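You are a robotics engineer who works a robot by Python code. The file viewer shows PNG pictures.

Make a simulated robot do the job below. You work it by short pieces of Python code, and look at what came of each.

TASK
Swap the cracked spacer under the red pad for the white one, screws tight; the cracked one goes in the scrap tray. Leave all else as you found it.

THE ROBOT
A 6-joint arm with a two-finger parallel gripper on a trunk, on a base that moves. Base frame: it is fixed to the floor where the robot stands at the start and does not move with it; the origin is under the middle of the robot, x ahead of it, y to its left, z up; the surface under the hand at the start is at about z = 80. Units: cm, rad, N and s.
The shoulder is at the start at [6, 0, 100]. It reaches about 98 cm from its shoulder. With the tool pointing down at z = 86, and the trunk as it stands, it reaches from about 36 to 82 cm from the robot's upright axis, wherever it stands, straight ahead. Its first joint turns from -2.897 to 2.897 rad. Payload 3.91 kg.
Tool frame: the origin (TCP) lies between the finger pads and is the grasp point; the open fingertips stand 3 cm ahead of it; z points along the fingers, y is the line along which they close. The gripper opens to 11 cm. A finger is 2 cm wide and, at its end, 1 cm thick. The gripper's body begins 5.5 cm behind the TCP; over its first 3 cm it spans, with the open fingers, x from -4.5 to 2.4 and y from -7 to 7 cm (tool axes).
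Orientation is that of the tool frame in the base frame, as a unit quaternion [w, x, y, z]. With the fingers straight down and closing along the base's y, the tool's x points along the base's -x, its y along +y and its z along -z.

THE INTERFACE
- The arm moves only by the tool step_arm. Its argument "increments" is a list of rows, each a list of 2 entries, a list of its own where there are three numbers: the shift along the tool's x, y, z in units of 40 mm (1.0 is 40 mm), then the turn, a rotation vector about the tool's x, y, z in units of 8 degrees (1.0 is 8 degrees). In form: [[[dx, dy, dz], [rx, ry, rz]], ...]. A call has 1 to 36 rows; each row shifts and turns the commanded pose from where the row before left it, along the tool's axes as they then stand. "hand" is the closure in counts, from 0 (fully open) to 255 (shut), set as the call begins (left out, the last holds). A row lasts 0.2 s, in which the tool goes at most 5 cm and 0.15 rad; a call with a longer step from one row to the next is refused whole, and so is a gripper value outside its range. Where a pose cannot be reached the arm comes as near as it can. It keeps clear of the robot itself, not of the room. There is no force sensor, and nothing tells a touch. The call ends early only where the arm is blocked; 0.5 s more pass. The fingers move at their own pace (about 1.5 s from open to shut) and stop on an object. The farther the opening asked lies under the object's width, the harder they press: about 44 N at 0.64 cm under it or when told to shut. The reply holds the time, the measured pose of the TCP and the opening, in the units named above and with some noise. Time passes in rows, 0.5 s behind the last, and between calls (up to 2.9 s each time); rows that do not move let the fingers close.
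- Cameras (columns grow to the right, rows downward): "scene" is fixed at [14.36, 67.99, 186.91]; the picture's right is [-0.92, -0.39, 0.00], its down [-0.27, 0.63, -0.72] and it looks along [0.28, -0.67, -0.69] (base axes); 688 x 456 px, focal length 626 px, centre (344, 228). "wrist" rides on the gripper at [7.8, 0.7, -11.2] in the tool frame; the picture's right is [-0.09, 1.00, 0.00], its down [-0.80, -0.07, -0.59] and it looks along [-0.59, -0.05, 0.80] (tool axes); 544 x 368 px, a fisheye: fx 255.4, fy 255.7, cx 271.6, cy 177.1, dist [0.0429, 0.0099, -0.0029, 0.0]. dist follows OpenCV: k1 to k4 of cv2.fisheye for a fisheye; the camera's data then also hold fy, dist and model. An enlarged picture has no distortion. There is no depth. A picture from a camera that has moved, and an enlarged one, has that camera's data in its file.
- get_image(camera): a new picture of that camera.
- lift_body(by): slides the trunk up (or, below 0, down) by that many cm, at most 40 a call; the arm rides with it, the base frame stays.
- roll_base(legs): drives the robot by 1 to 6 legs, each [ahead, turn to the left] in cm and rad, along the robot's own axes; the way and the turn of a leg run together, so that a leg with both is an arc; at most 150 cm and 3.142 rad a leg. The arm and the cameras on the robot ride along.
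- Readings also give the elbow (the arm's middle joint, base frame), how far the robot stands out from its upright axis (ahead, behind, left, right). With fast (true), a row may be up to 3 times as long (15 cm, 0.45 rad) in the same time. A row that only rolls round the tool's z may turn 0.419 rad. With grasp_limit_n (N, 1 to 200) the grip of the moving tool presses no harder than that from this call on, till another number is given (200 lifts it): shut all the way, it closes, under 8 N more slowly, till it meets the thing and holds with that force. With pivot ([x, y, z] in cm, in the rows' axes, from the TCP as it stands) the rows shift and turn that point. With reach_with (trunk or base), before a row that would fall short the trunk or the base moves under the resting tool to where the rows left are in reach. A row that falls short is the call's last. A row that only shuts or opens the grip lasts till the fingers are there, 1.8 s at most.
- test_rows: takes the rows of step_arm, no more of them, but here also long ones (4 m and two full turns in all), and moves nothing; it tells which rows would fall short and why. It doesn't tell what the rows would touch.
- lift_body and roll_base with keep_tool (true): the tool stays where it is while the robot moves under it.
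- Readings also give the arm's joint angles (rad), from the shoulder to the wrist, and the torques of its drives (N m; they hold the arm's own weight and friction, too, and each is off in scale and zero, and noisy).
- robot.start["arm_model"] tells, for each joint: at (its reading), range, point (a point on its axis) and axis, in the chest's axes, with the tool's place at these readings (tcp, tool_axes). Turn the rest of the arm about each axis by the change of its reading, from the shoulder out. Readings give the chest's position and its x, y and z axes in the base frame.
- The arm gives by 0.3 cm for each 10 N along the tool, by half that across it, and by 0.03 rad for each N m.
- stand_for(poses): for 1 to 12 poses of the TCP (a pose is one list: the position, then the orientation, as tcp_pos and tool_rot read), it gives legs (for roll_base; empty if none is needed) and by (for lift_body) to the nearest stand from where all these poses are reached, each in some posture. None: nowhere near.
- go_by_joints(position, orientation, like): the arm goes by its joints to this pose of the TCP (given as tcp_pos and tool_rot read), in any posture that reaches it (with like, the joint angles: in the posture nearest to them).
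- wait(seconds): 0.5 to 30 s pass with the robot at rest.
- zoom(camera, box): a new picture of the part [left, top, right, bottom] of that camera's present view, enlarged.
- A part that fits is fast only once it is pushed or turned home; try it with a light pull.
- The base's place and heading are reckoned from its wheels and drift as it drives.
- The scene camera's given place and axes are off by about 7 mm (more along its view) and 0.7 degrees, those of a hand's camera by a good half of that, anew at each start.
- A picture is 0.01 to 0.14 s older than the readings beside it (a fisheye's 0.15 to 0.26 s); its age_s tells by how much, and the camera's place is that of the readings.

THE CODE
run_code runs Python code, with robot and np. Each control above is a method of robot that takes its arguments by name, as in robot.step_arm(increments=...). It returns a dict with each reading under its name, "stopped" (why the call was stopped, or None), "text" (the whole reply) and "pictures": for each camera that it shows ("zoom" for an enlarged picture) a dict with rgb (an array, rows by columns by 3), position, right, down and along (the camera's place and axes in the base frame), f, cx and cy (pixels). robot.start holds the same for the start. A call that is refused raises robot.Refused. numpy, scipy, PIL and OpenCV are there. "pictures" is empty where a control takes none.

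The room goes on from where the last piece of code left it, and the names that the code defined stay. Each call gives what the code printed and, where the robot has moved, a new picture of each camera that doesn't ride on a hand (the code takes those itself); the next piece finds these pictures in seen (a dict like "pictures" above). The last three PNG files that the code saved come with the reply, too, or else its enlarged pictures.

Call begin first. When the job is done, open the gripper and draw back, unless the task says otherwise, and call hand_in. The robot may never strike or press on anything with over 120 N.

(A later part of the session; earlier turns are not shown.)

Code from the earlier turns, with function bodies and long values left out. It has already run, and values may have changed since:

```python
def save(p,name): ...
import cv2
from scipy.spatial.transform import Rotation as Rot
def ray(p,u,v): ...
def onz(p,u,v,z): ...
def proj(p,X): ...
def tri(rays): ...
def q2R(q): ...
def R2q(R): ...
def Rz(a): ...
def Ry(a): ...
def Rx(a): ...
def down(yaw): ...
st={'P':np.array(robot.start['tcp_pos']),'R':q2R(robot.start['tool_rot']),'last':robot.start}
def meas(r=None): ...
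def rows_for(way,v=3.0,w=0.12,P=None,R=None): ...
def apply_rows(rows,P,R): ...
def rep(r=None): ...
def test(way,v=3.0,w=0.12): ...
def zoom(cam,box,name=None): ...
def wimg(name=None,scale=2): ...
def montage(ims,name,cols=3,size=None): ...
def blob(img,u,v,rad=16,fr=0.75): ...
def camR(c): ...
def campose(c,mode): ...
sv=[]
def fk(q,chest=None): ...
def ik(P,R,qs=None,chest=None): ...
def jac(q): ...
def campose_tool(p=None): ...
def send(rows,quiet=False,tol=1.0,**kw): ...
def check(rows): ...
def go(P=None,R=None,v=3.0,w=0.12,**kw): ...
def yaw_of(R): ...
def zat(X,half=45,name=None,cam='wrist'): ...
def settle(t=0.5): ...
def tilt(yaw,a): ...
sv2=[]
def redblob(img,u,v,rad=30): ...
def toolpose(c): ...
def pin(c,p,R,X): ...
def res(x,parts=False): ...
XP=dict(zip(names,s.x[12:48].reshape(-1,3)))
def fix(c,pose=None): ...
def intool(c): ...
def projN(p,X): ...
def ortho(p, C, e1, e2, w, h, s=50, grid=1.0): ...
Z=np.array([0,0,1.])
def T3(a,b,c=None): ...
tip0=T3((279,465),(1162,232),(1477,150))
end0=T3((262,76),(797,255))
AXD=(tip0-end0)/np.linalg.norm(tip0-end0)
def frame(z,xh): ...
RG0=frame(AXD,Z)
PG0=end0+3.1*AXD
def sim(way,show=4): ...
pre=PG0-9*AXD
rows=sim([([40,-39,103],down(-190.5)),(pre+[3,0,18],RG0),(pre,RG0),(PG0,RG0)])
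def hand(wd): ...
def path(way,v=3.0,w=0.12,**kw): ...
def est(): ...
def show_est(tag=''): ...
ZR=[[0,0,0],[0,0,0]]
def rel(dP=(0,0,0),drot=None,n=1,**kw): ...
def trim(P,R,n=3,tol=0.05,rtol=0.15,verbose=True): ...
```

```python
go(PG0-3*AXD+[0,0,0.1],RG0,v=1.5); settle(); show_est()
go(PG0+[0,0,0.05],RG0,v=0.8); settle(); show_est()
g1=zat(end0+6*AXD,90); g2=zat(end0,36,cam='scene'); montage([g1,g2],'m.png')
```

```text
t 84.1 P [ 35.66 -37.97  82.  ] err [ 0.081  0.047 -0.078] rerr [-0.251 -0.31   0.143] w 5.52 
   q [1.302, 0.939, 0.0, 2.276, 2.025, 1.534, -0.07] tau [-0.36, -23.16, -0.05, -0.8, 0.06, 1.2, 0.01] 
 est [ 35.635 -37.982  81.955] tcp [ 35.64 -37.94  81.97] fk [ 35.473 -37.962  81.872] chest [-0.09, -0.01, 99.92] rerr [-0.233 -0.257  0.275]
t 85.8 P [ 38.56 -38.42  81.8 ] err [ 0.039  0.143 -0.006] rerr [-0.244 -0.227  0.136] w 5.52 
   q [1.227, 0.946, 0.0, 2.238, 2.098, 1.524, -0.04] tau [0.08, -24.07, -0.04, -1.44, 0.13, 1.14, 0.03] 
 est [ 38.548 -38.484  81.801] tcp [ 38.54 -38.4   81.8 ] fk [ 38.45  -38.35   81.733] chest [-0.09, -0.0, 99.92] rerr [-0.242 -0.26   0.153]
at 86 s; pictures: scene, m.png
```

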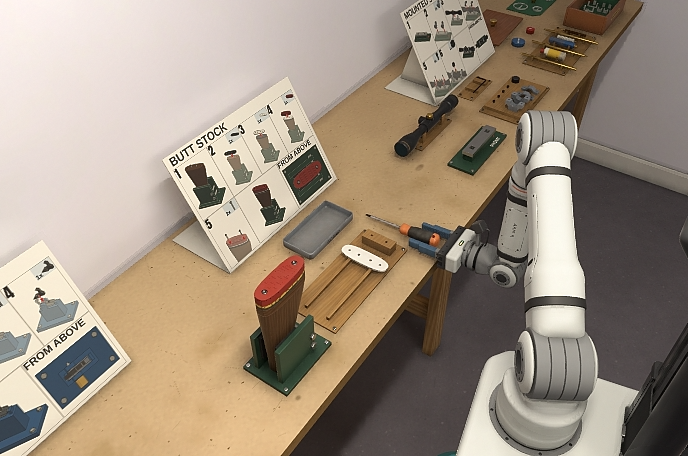

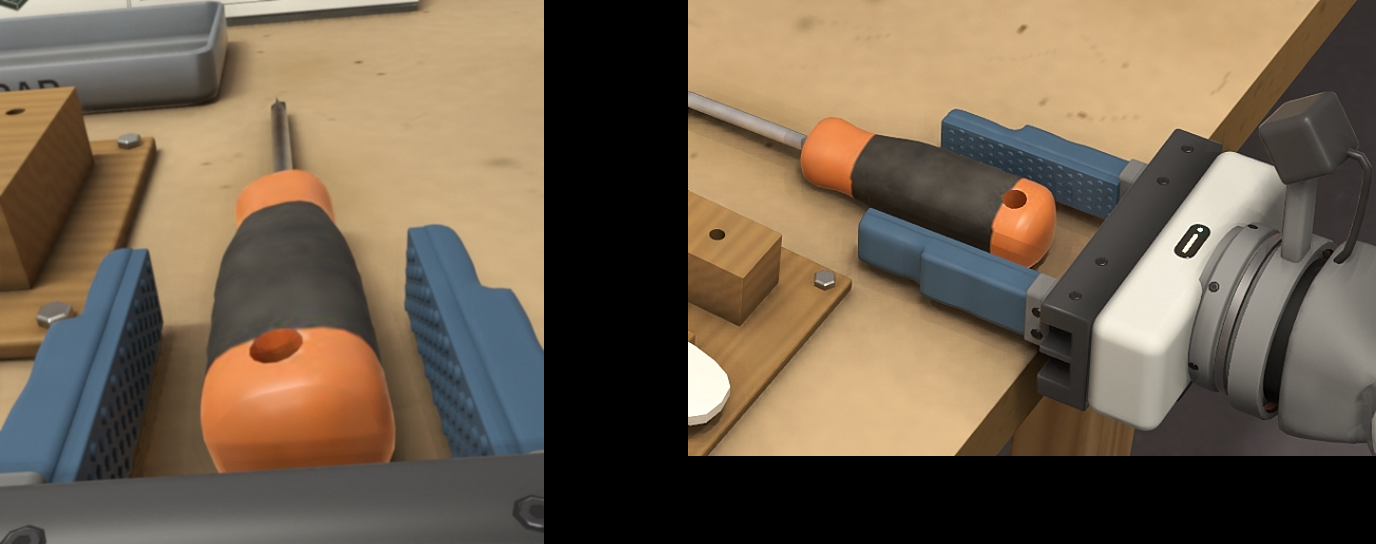

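```python
send([ZR],hand=255,grasp_limit_n=7); settle(1.0); rep()
send([ZR,ZR],hand=255,grasp_limit_n=200); settle(1.0); rep()
g1=zat(end0+6*AXD,90); g2=zat(end0+8*AXD,36,cam='scene'); g3=zat(tip0,30); montage([g1,g2,g3],'m.png')
```

```text
t 88.8 P [ 38.55 -38.43  81.8 ] err [ 0.029  0.133 -0.006] rerr [-0.264 -0.388 -0.026] w 3.35 
   q [1.227, 0.948, 0.0, 2.238, 2.098, 1.525, -0.042] tau [0.22, -24.36, -0.03, -1.45, 0.04, 0.96, 0.03] 
t 89.8 P [ 38.55 -38.43  81.8 ] err [ 0.029  0.133 -0.006] rerr [-0.258 -0.388  0.135] w 3.35 
   q [1.227, 0.948, 0.0, 2.238, 2.098, 1.525, -0.04] tau [0.06, -23.9, 0.2, -1.57, 0.02, 1.0, 0.05] 
t 90.3 P [ 38.55 -38.43  81.8 ] err [ 0.029  0.133 -0.006] rerr [-0.335 -0.303  0.065] w 3.31 
   q [1.227, 0.948, 0.0, 2.238, 2.098, 1.525, -0.042] tau [0.24, -24.04, 0.05, -1.35, 0.05, 0.98, 0.03] 
t 91.3 P [ 38.55 -38.43  81.8 ] err [ 0.029  0.133 -0.006] rerr [-0.266 -0.472  0.142] w 3.3 
   q [1.227, 0.948, 0.0, 2.238, 2.098, 1.525, -0.042] tau [0.07, -23.75, -0.05, -1.33, 0.08, 0.97, 0.01]
at 91 s; pictures: scene
```

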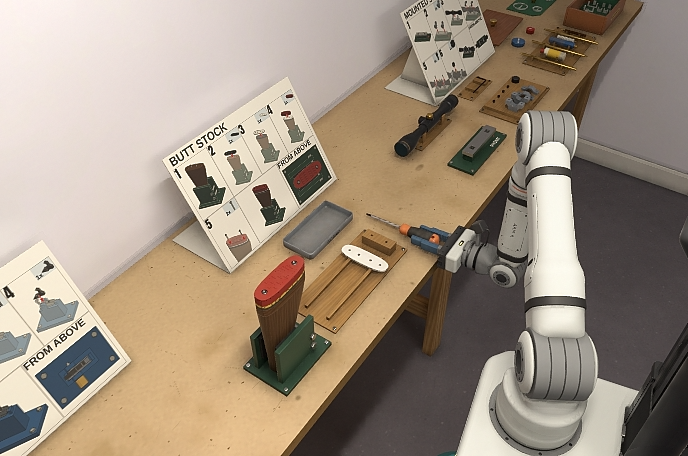

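View /workdir/runs/start0/m.png

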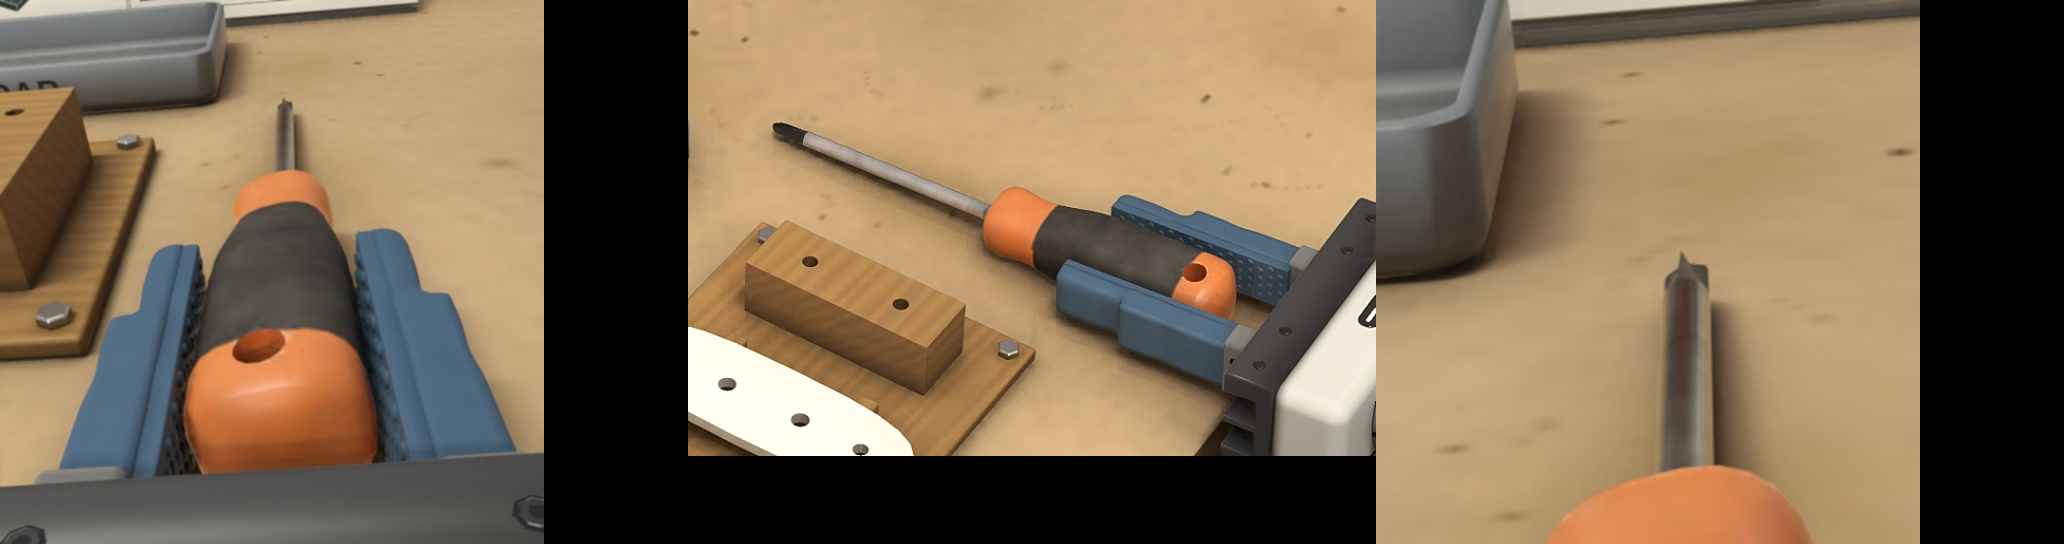

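```python
go(PG0+[0,0,4],RG0,v=1.0)
path([(pre+[4,0,20],RG0),([44,-33,116],down(-190.5))])
path([([50,-15,124],down(-150))])
TIP=np.array([0,0,17.4])
tv=[]
for yaw in [-150,-60,30,120]:
    go([50,-15,124],down(yaw),quiet=True); settle(); P,R=est()
    tv.append(zat(P+R@TIP+[0,0,3],36,cam='scene')); tv[-1]['est']=(P,R)
tw=zat(P+R@TIP,45)
montage(tv,'m.png',2); save(tw,'tw.png')
```

```text
t 92.6 P [ 38.44 -38.57  85.86] err [-0.081 -0.007  0.104] rerr [-0.159 -0.156  0.06 ] w 3.3 
   q [1.229, 0.833, 0.0, 2.281, 2.093, 1.485, 0.023] tau [-0.47, -23.67, 0.11, -2.27, 0.15, 1.4, 0.0] 
t 96.8 P [ 43.87 -32.84 115.95] err [-0.13  0.16 -0.05] rerr [-0.342  0.031 -0.055] w 3.3 
   q [0.712, 0.23, 0.0, 1.484, -0.005, 1.424, 2.615] tau [0.58, -19.47, 0.19, -12.42, 0.16, 0.02, 0.03] 
t 98.6 P [ 49.66 -15.08 123.99] err [-0.34 -0.08 -0.01] rerr [-0.362  0.022  0.128] w 3.3 
   q [0.326, 0.143, 0.0, 1.382, -0.007, 1.613, 2.29] tau [0.25, -16.06, 0.05, -12.19, 0.13, 0.0, 0.01]
at 111 s; pictures: scene, m.png, tw.png
```

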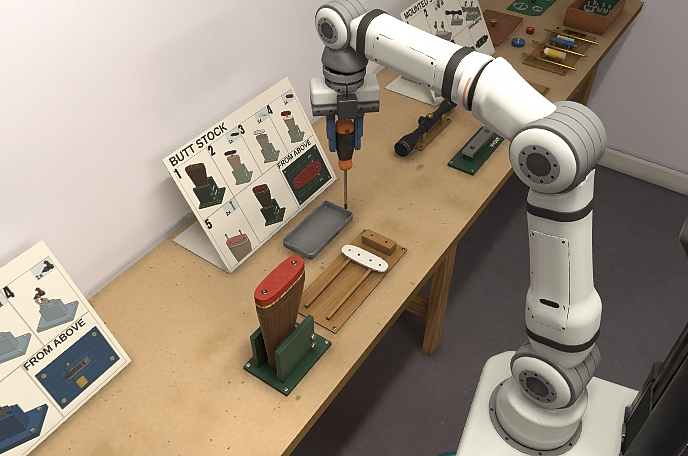

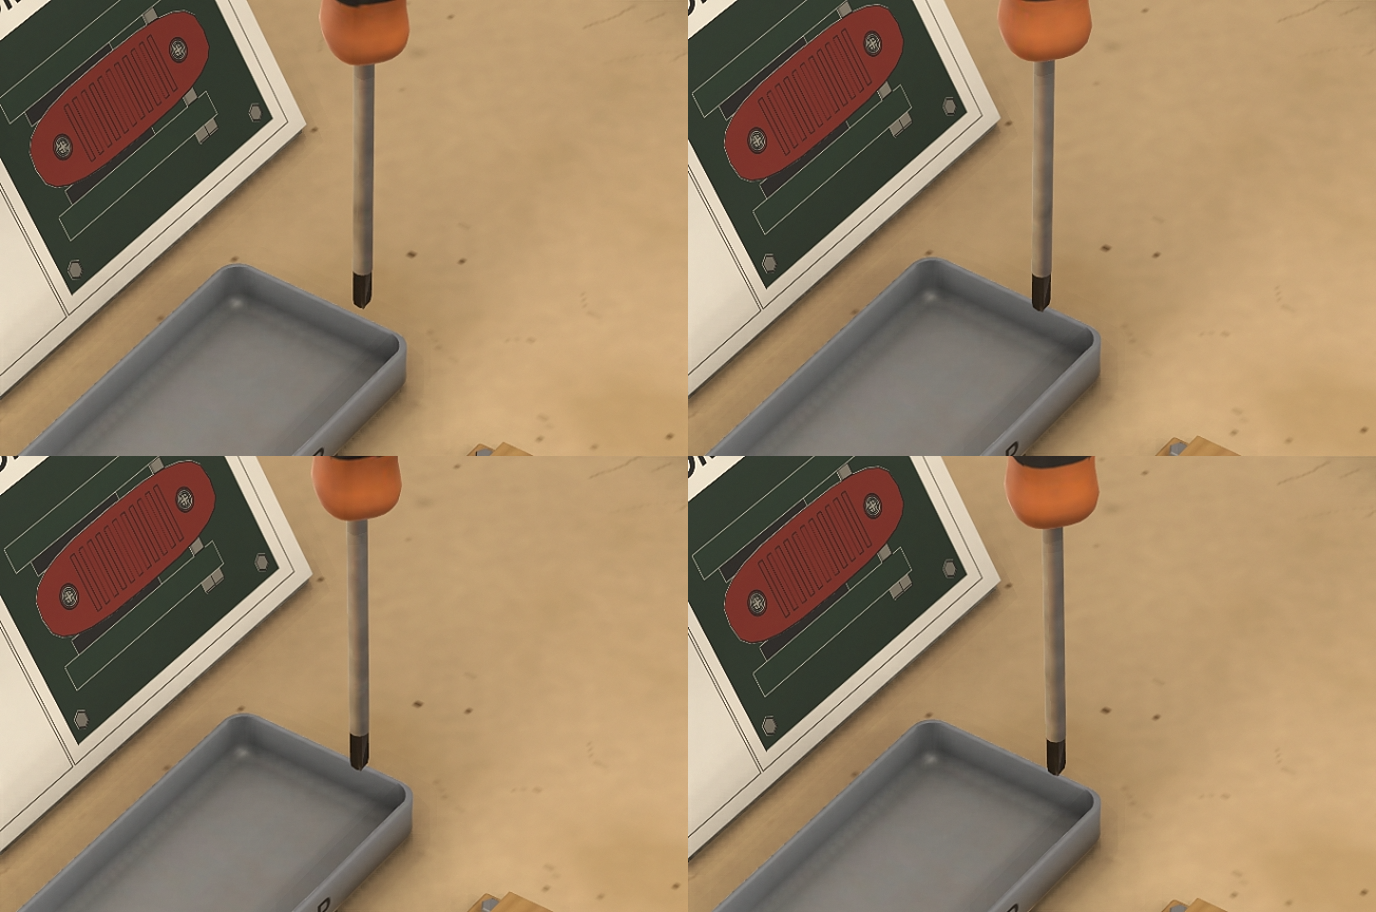

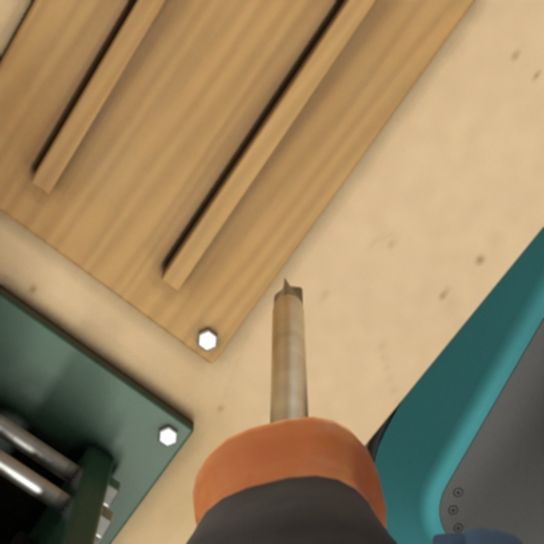

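```python
def toolray(c,u,v,pose):
    o,d=ray(fix(c),u,v); P,R=pose; return R.T@(o-P),R.T@d
def shaftx(img,v,u0,hw=22):
    # centre of the grey shaft against tan background
    s=img[v-3:v+4,u0-hw:u0+hw+1].astype(float).mean(0); k=(s[:,0]-s[:,2]); bg=np.median(np.r_[k[:5],k[-5:]])
    wgt=np.clip((bg-k)/(0.5*(bg-k.min())),0,1); wgt[wgt<0.3]=0
    return u0-hw+(wgt*np.arange(len(wgt))).sum()/wgt.sum()
tp=[(362,308),(1041-688,311),(359,771-456),(1056-688,775-456)]
rs=[toolray(c,*t,c['est']) for c,t in zip(tv,tp)]
print(tri(rs))
ow,dw=ray(intool(tw),288,283); print('wrist ray at z=17.4',ow+dw*(17.4-ow[2])/dw[2])
ow,dw=ray(intool(tw),290,415); print('wrist ray shaft',[ow+dw*(z-ow[2])/dw[2] for z in (10,11,12)])
planes=[]
for c,t in zip(tv,tp):
    a=toolray(c,shaftx(c['rgb'],90,t[0]),90,c['est']); b=toolray(c,shaftx(c['rgb'],240,t[0]),240,c['est'])
    n=np.cross(a[1],b[1]); n/=np.linalg.norm(n); planes.append((n,n@a[0]))
for z in (0,8,17.4):
    A=np.array([p[0][:2] for p in planes]); b=np.array([p[1]-p[0][2]*z for p in planes]); x=np.linalg.lstsq(A,b,rcond=None)[0]; print(z,x,A@x-b)
X,Y=np.array([1.,0,0]),np.array([0,1.,0])
montage([ortho(fix(sv2[2]),XP['A'],X,Y,1.6,1.6,250,0.8),ortho(fix(sv2[4]),XP['A'],X,Y,1.6,1.6,250,0.8),ortho(fix(sv[1]),XP['B'],X,Y,1.6,1.6,250,0.8),ortho(fix(sv[3]),XP['B'],X,Y,1.6,1.6,250,0.8)],'m.png',4)
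```

```text
(array([-0.065,  0.154, 17.46 ]), [np.float64(0.110567936656407), np.float64(0.048331489500464356), np.float64(0.05053368591227218), np.float64(0.09117086834949768)])
wrist ray at z=17.4 [-0.02  0.2  17.4 ]
wrist ray shaft [array([-0.115,  0.123, 10.   ]), array([-0.476,  0.111, 11.   ]), array([-0.837,  0.099, 12.   ])]
0 [-0.137 -0.032] [-0.079 -0.049 -0.079 -0.051]
8 [-0.094  0.047] [-0.059 -0.036 -0.058 -0.037]
17.4 [-0.043  0.141] [-0.035 -0.02  -0.035 -0.02 ]
at 111 s; pictures: m.png
```

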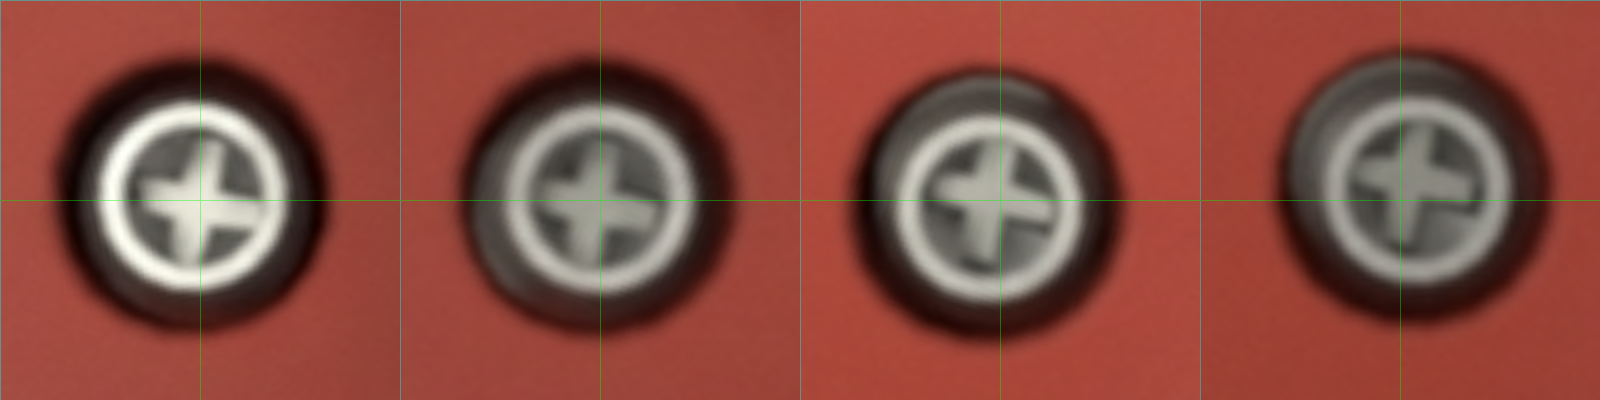

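```python
TIP=np.array([-0.045,0.17,17.46]); BL=9.0
def tipnow():
    P,R=est(); return P+R@TIP,R
def tipgo(T,yaw,**kw):
    R=down(yaw); return go(np.array(T)-R@TIP,R,**kw)
def roll(deg,dz=0.0,step=15,**kw):
    # turn about the vertical through the tip; deg>0 is anticlockwise from above
    n=max(1,int(np.ceil(abs(deg)/step))); T=st['P']+st['R']@TIP; R0=st['R']; rows=[]; P,R=st['P'].copy(),R0.copy()
    for i in range(1,n+1):
        R1=R0@Rz(-np.radians(deg*i/n)); P1=T+[0,0,dz*i/n]-R1@TIP
        rr,P,R=rows_for([(P1,R1)],3,0.5,P,R); rows+=rr
    return rows
def tiptrim(T,yaw,n=3,tol=0.04,verbose=True):
    R=down(yaw)
    for i in range(n+1):
        Pm,Rm=est(); Tm=Pm+Rm@TIP; e=np.array(T)-Tm; er=Rot.from_matrix(R@Rm.T).as_rotvec()
        if verbose: print(' tiptrim',i,e,np.degrees(er))
        if i==n or (np.abs(e[:2]).max()<tol and abs(e[2])<0.1 and np.degrees(np.abs(er).max())<0.7): break
        st['P'],st['R']=Pm,Rm
        if np.degrees(np.abs(er).max())>=0.7: rel(T-R@TIP-Pm,er,quiet=True)
        else: rel(e,quiet=True)
        settle()
    st['P'],st['R']=np.array(T)-R@TIP,R
    return e
def dorows(rows,**kw):
    # check joint range first
    check(rows); return send(rows,**kw)
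go([50,-15,126],st['R'],quiet=True)
dorows(roll(-110.5-120,step=20),quiet=True)
tipgo(XP['A']+[0,0,4],-110.5,quiet=True); tipgo(XP['A']+[0,0,1.2],-110.5,v=1); settle()
tiptrim(XP['A']+[0,0,1.2],-110.5)
def look2(T,name='m.png',hw=30,hs=18):
    a=zat(T,hw); b=zat(T+np.array([0,0,0.5]),hs,cam='scene'); 
    if name: montage([a,b],name)
    return a,b
a,b=look2(XP['A'])
```

```text
t 116.7 P [ 53.29   0.24 122.96] err [-0.113  0.212 -0.146] rerr [-0.159  0.029  0.39 ] w 3.3 
   q [-0.003, 0.171, 0.0, 1.374, -0.003, 1.599, 1.925] tau [-0.26, -17.93, -0.13, -12.39, 0.05, 0.05, 0.07] 
 tiptrim 0 [ 0.054 -0.019  0.16 ] [ 0.137 -0.056 -0.359]
 tiptrim 1 [-0.019  0.005  0.045] [ 0.16  -0.023 -0.347]
at 118 s; pictures: scene, m.png
```

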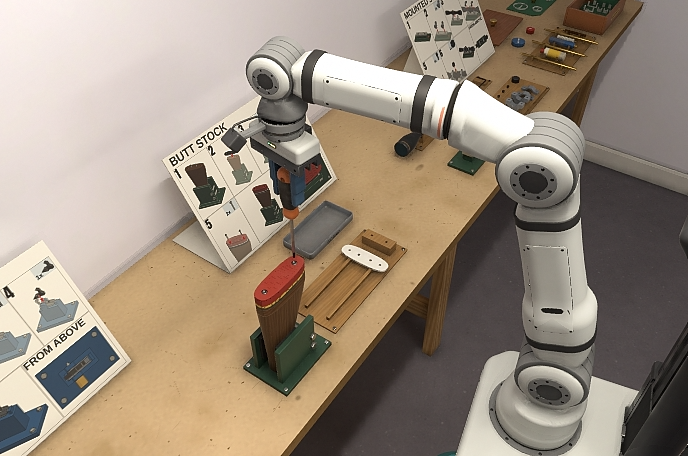

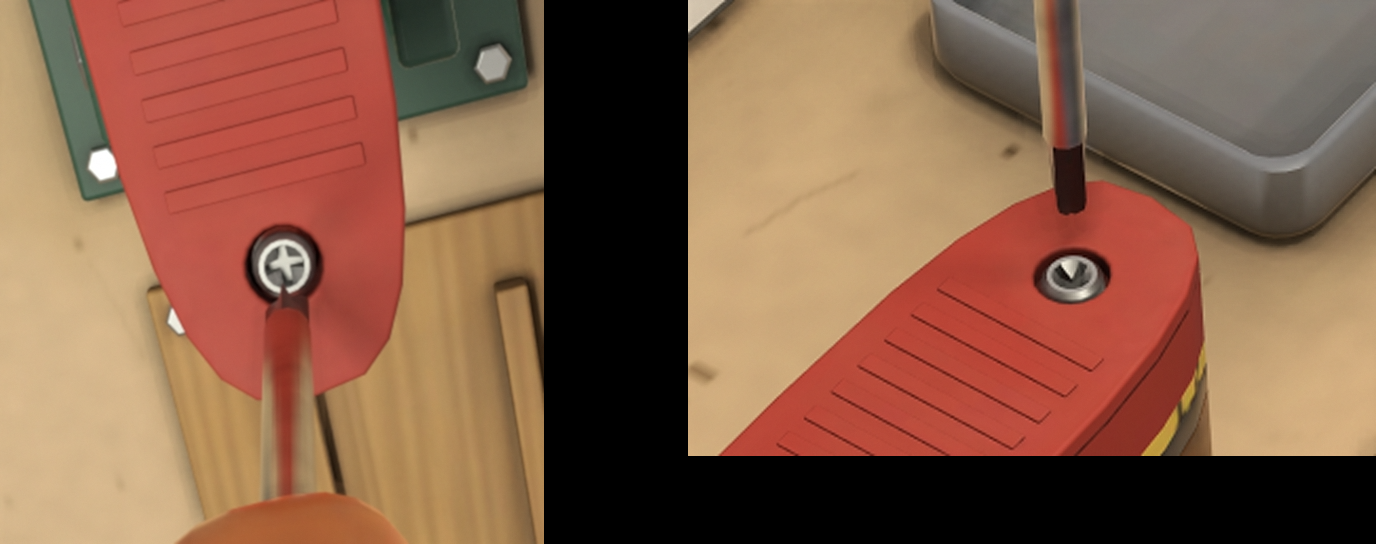

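```python
o,d=ray(intool(a),284.5,265); print('screw in tool',o+d*(17.46+1.16-o[2])/d[2])
def tau(n=3):
    return np.mean([settle()['joint torques'] for i in range(n)],0)
def fz(t,t0):
    J=jac(st['last']['joint angles']); j=J[2,[1,2]]; dt=(np.array(t)-t0)[[1,3]]
    return -(j@dt)/(j@j)
T0=tau(); print(T0)
for dz in [0.6,0.4,0.2,0.15,0.15,0.15,0.15]:
    rel([0,0,-dz],quiet=True); t=tau(2); T,R=tipnow(); print('cmd',(st['P']+st['R']@TIP-XP['A'])[2].round(2),'tip',T-XP['A'],'F',fz(t,T0).round(1),t-T0)
    if fz(t,T0)>12: break
a,b=look2(XP['A'])
```

```text
screw in tool [-0.006  0.173 18.62 ]
[  0.143 -17.557   0.057 -12.477   0.077   0.06    0.03 ]
cmd 0.6 tip [ 0.095 -0.125  0.694] F 0.2 [ 0.052  0.137  0.073  0.002  0.043  0.025 -0.005]
cmd 0.2 tip [ 0.03 -0.06  0.27] F -0.3 [-0.058  0.037  0.168 -0.368  0.028  0.035  0.005]
cmd 0.0 tip [ 0.041 -0.151  0.134] F -0.1 [-0.073  0.022  0.163 -0.163  0.003  0.065 -0.015]
cmd -0.15 tip [-0.043 -0.07  -0.127] F -0.3 [-0.008 -0.053 -0.067 -0.238  0.018  0.03   0.01 ]
cmd -0.3 tip [ 0.083 -0.023 -0.196] F 1.9 [ 0.127  0.752  0.068  0.927 -0.207  0.155  0.005]
cmd -0.45 tip [ 0.07   0.065 -0.347] F 0.7 [ 0.127  0.402 -0.017  0.137 -0.207  0.075  0.01 ]
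cmd -0.6 tip [-0.017  0.004 -0.324] F 7.6 [ 0.622  3.447 -0.002  3.002 -0.442  0.125  0.025]
at 131 s; pictures: scene, m.png
```

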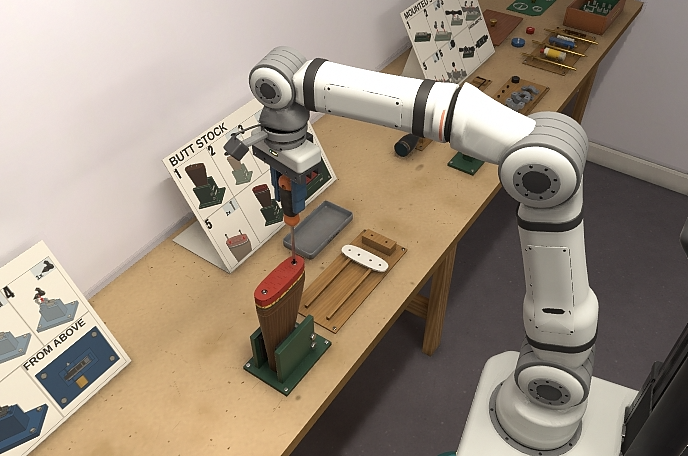

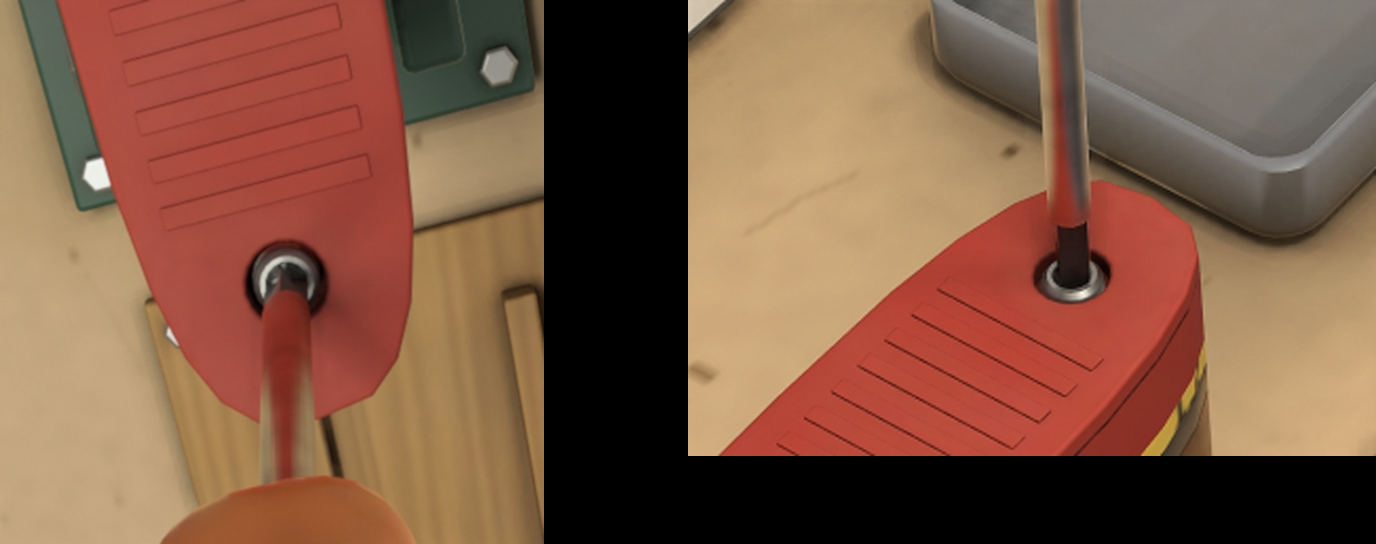

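```python
rel([0,0,-0.3],quiet=True); t=tau(2); print('F',fz(t,T0))
for dg in [3,3,3,3,4,4,10,15]:
    dorows(roll(dg),quiet=True); t=tau(1); T,R=tipnow(); print('yaw',round(yaw_of(st['R']),1),round(yaw_of(R),1),'tip',T-XP['A'],'F',fz(t,T0).round(1),'tq',t[6],'w',st['last']['width'])
a,b=look2(XP['A'],hw=45)
```

```text
F 13.342804447341647
yaw -107.5 -107.6 tip [ 0.022 -0.018 -0.348] F 16.2 tq -0.04 w 3.29
yaw -104.5 -104.6 tip [ 0.013  0.021 -0.367] F 15.9 tq -0.03 w 3.29
yaw -101.5 -101.6 tip [-0.007 -0.161 -0.32 ] F 15.8 tq 0.04 w 3.29
yaw -98.5 -98.3 tip [ 0.011  0.067 -0.375] F 16.2 tq 0.0 w 3.29
yaw -94.5 -94.6 tip [-0.066 -0.004 -0.336] F 15.5 tq 0.02 w 3.29
yaw -90.5 -90.5 tip [-0.003 -0.006 -0.359] F 16.0 tq 0.03 w 3.29
yaw -80.5 -80.7 tip [ 0.098 -0.049 -0.456] F 12.8 tq 0.06 w 3.29
yaw -65.5 -65.5 tip [ 0.013 -0.021 -0.413] F 15.7 tq 0.03 w 3.29
at 141 s; pictures: scene, m.png
```

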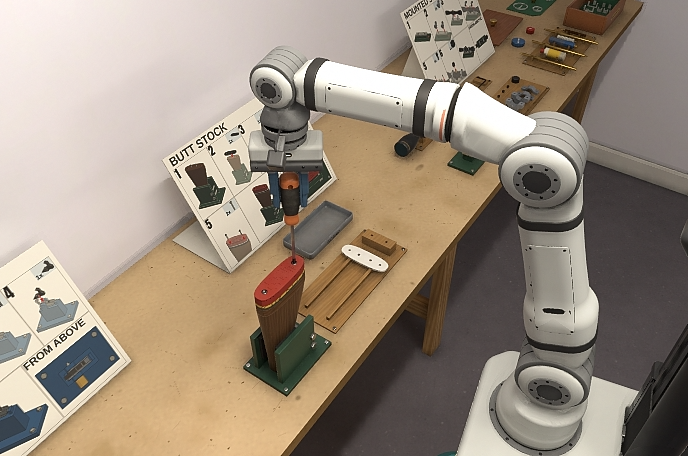

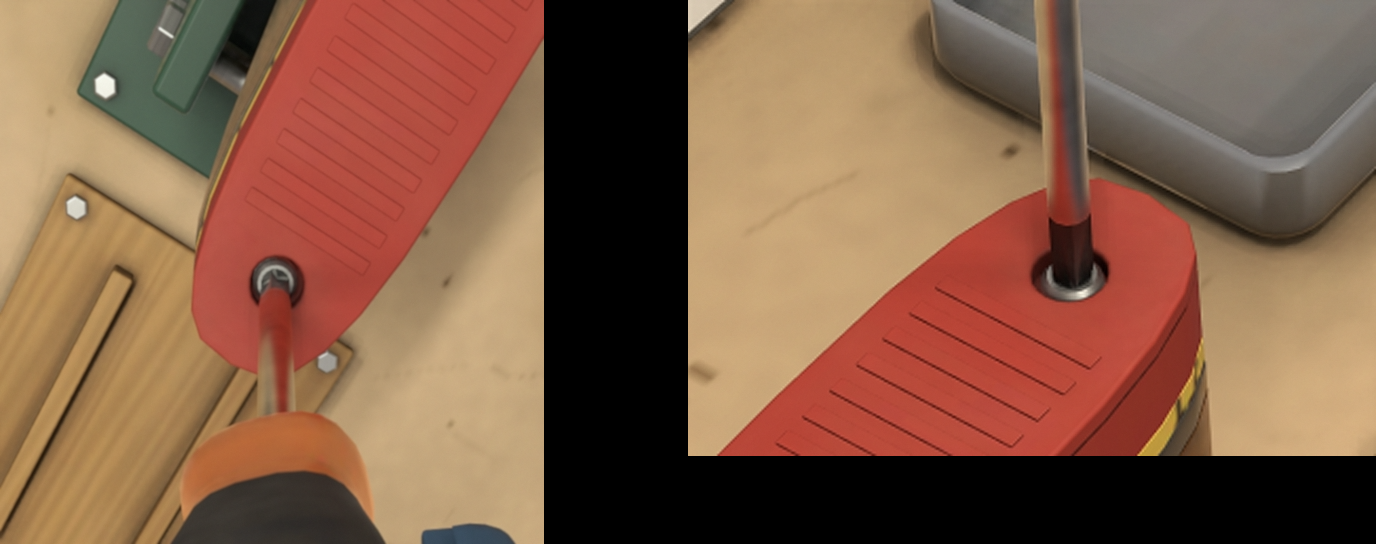

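```python
dorows(roll(225,dz=0.1),quiet=True); t=tau(1); T,R=tipnow(); print('yaw',round(yaw_of(R),1),'tip',T-XP['A'],'F',fz(t,T0).round(1),'tq',t[6])
b0=zat(XP['A']+[0,0,.5],18,cam='scene')
rel([0,0,2.3],v=0.8); settle()
a,b=look2(XP['A'],None)
montage([b0,b,a,ortho(fix(a),XP['A'],X,Y,1.6,1.6,250,0.8)],'m.png',2)
```

```text
yaw 159.7 tip [-0.014 -0.129 -0.28 ] F 15.3 tq 0.0
t 146.0 P [ 53.6   -0.03 123.55] err [-0.048 -0.1    0.144] rerr [-0.338  0.061  0.106] w 3.29 
   q [-0.003, 0.178, 0.0, 1.353, -0.005, 1.614, -2.784] tau [0.33, -18.12, -0.07, -12.01, 0.1, -0.03, 0.02]
at 147 s; pictures: scene, m.png
```

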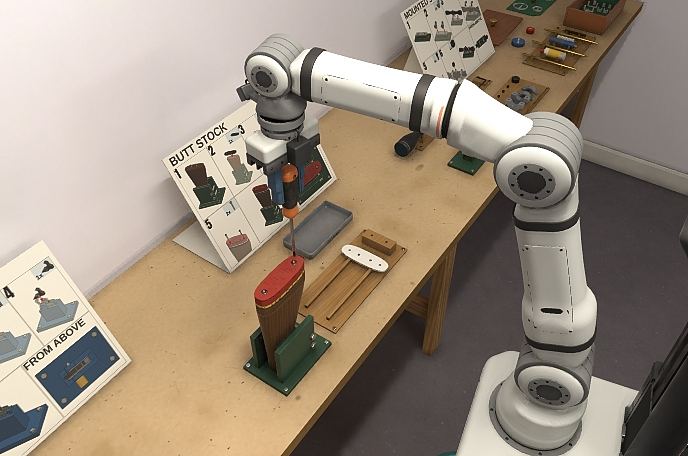

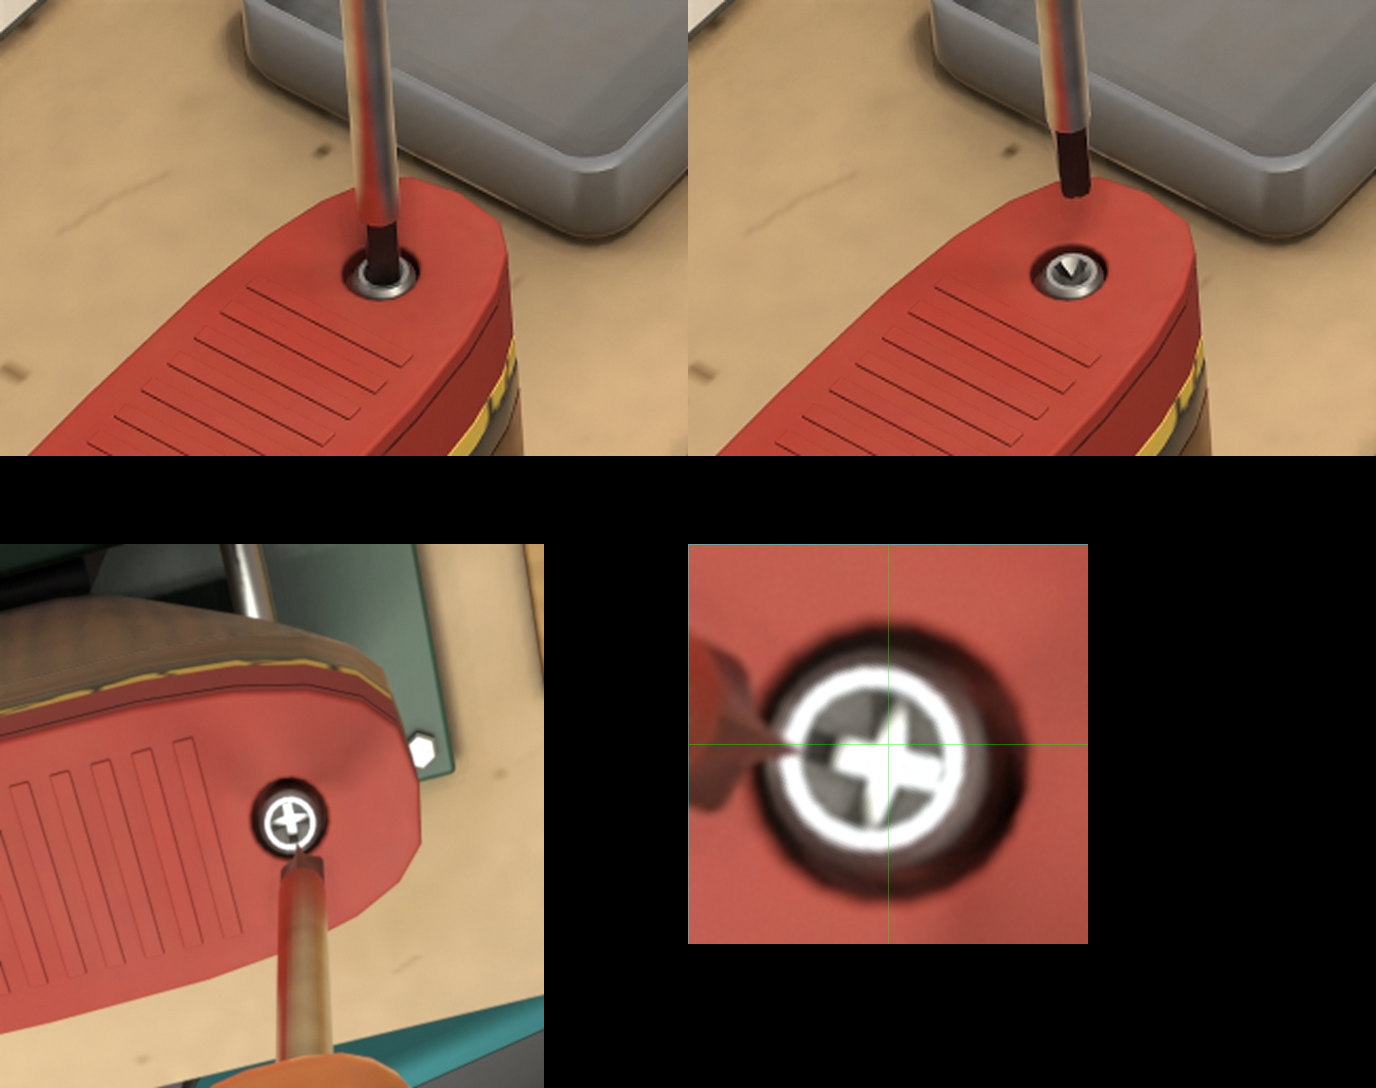

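```python
def seat(S,yaw,F=15,hover=0.6,verbose=False):
    # S: centre of the head's top face
    dy=yaw-st['yaw']
    if abs(dy)>1e-6: dorows(roll(dy,step=22),quiet=True)
    st['yaw']=yaw
    tipgo(S+[0,0,hover],yaw,v=1,quiet=True); settle()
    tiptrim(S+[0,0,hover],yaw,n=3,tol=0.05,verbose=verbose)
    t0=tau(2); st['t0']=t0
    rel([0,0,-hover-0.33],v=0.4,quiet=True); rel([0,0,-F*0.033],v=0.3,quiet=True); t=tau(1); T,R=tipnow()
    print(' seat tip',T-S,'F',fz(t,t0).round(1),end='')
    return T-S
def turn(deg,dz,S):
    dorows(roll(deg,dz=dz,step=15),quiet=True); st['yaw']+=deg; t=tau(1); T,R=tipnow()
    print(' | turned',deg,'tip',T-S,'F',fz(t,st['t0']).round(1),'tq',t[6],'yawerr',round((yaw_of(R)-st['yaw']+180)%360-180,1))
def sc(S,name=None,half=18): return zat(S+np.array([0,0,0.5]),half,name,cam='scene')
def headh(c,S,ref,refS):
    # height of the head from the scene picture, by template against the first picture
    fr=fix(ref); u,v=proj(fr,refS); u,v=int(round(u)),int(round(v))
    tm=ref['rgb'][v-18:v+22,u-26:u+27]
    fc=fix(c); u2,v2=proj(fc,S); u2,v2=int(round(u2)),int(round(v2))
    sub=c['rgb'][v2-18-80:v2+22+15,u2-26-15:u2+27+15]
    m=cv2.matchTemplate(sub,tm,cv2.TM_CCOEFF_NORMED); iy,ix=np.unravel_index(m.argmax(),m.shape)
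    du,dv=ix-15,iy-80; k=proj(fc,S+Z)-proj(fc,S)
    return round(dv/k[1],3),(int(du),int(dv)),round(float(m.max()),2)
st['yaw']=159.5
refA=b; hA=0.07; pics=[]
for i in range(3):
    S=XP['A']+[0,0,hA]
    seat(S,-110.5); turn(270,0.07,S); rel([0,0,2.2],v=0.8,quiet=True); settle()
    c=sc(XP['A']); pics.append(c); h=headh(c,XP['A'],refA,XP['A']); print(h); hA=0.07+h[0]
montage(pics+[zat(XP['A'],30)],'m.png',2)
```

```text
seat tip [ 0.046  0.022 -0.448] F 12.4 | turned 270 tip [-0.017 -0.069 -0.328] F 20.8 tq 0.01 yawerr 0.1
(np.float64(0.062), (0, -3), 0.98)
 seat tip [ 0.156  0.001 -0.384] F 16.2 | turned 270 tip [-0.028 -0.111 -0.311] F 17.7 tq 0.05 yawerr -0.1
(np.float64(0.124), (0, -6), 0.94)
 seat tip [ 0.082 -0.061 -0.416] F 13.7 | turned 270 tip [ 0.056 -0.122 -0.299] F 12.5 tq 0.04 yawerr -0.1
(np.float64(0.166), (0, -8), 0.93)
at 191 s; pictures: scene, m.png
```

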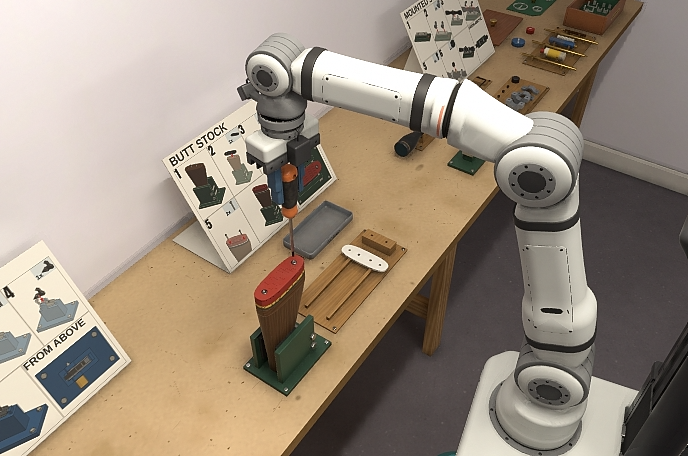

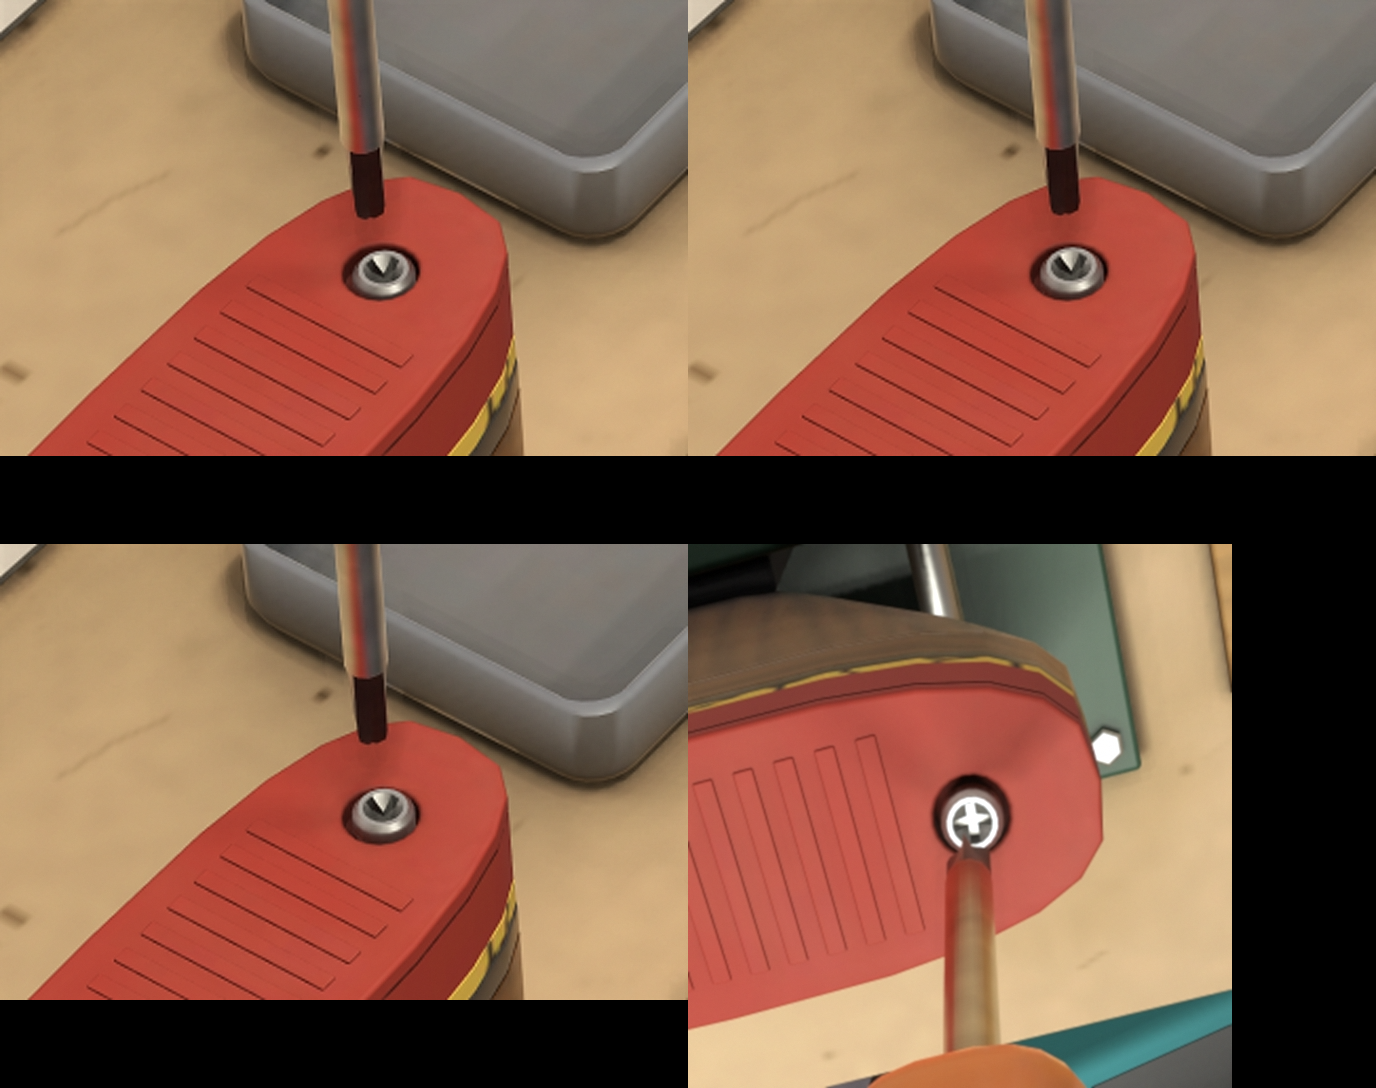

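```python
def subpix(m):
    iy,ix=np.unravel_index(m.argmax(),m.shape)
    f=lambda a,b,c: 0.5*(a-c)/(a-2*b+c)
    dy=f(*m[iy-1:iy+2,ix]) if 0<iy<m.shape[0]-1 else 0; dx=f(*m[iy,ix-1:ix+2]) if 0<ix<m.shape[1]-1 else 0
    return ix+dx,iy+dy
HT=pics[2]; u,v=383,802-544
HTM=HT['rgb'][v-14:v+18,u-22:u+23].copy(); 
# offset of the template's centre from the projected centre of the head's top (head 0.24 up)
HOFF=np.array([u,v])-proj(fix(HT),XP['A']+[0,0,0.235]); print(HOFF)
def head2(c,S):
    fc=fix(c); p=proj(fc,S)+HOFF; u,v=int(round(p[0])),int(round(p[1]))
    up=min(110,v-15)
    sub=c['rgb'][v-14-up:v+18+15,u-22-25:u+23+25]
    m=cv2.matchTemplate(sub,HTM,cv2.TM_CCOEFF_NORMED); ix,iy=subpix(m)
    du,dv=ix-25+u-p[0],iy-up+v-p[1]; k=proj(fc,S+Z)-proj(fc,S); h=dv/k[1]
    return round(float(h),3),round(float(du-h*k[0]),1),round(float(m.max()),2)
print([head2(c,XP['A']) for c in [refA]+pics])
nA=4
def unscrew(key,h,n):
    out=[]
    for i in range(n):
        S=XP[key]+[0,0,h]
        seat(S,-110.5,F=11); turn(270,0.06,S); rel([0,0,1.9],v=0.6,quiet=True); settle()
        c=sc(XP[key]); out.append(c); m=head2(c,XP[key]); print('   head',m)
        stop=m[2]<0.75 or m[0]-h<0.03 or m[0]-h>0.12 or abs(m[1])>5
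        h=m[0]
        if stop: break
    return h,out
hA,out=unscrew('A',0.235,5); nA+=len(out)
montage(out[-3:]+[zat(XP['A'],30)],'m.png',2)
```

```text
[-0.347 -6.582]
[(0.053, -0.3, 0.95), (0.111, -0.2, 0.96), (0.172, -0.3, 0.97), (0.234, -0.0, 1.0)]
 seat tip [ 0.076 -0.053 -0.345] F 7.6 | turned 270 tip [-0.021 -0.139 -0.337] F 13.0 tq 0.03 yawerr -0.0
   head (0.293, 0.0, 0.98)
 seat tip [ 0.167  0.03  -0.366] F 10.2 | turned 270 tip [-0.04  -0.112 -0.287] F 12.9 tq 0.01 yawerr -0.1
   head (0.354, 0.1, 0.97)
 seat tip [ 0.115 -0.009 -0.349] F 7.5 | turned 270 tip [ 0.039 -0.049 -0.284] F 10.0 tq 0.07 yawerr 0.1
   head (0.399, -3.4, 0.84)
 seat tip [-0.004  0.035 -0.387] F 13.2 | turned 270 tip [ 0.092 -0.085 -0.393] F 6.4 tq 0.06 yawerr -0.1
   head (0.395, -3.3, 0.97)
at 252 s; pictures: scene, m.png
```

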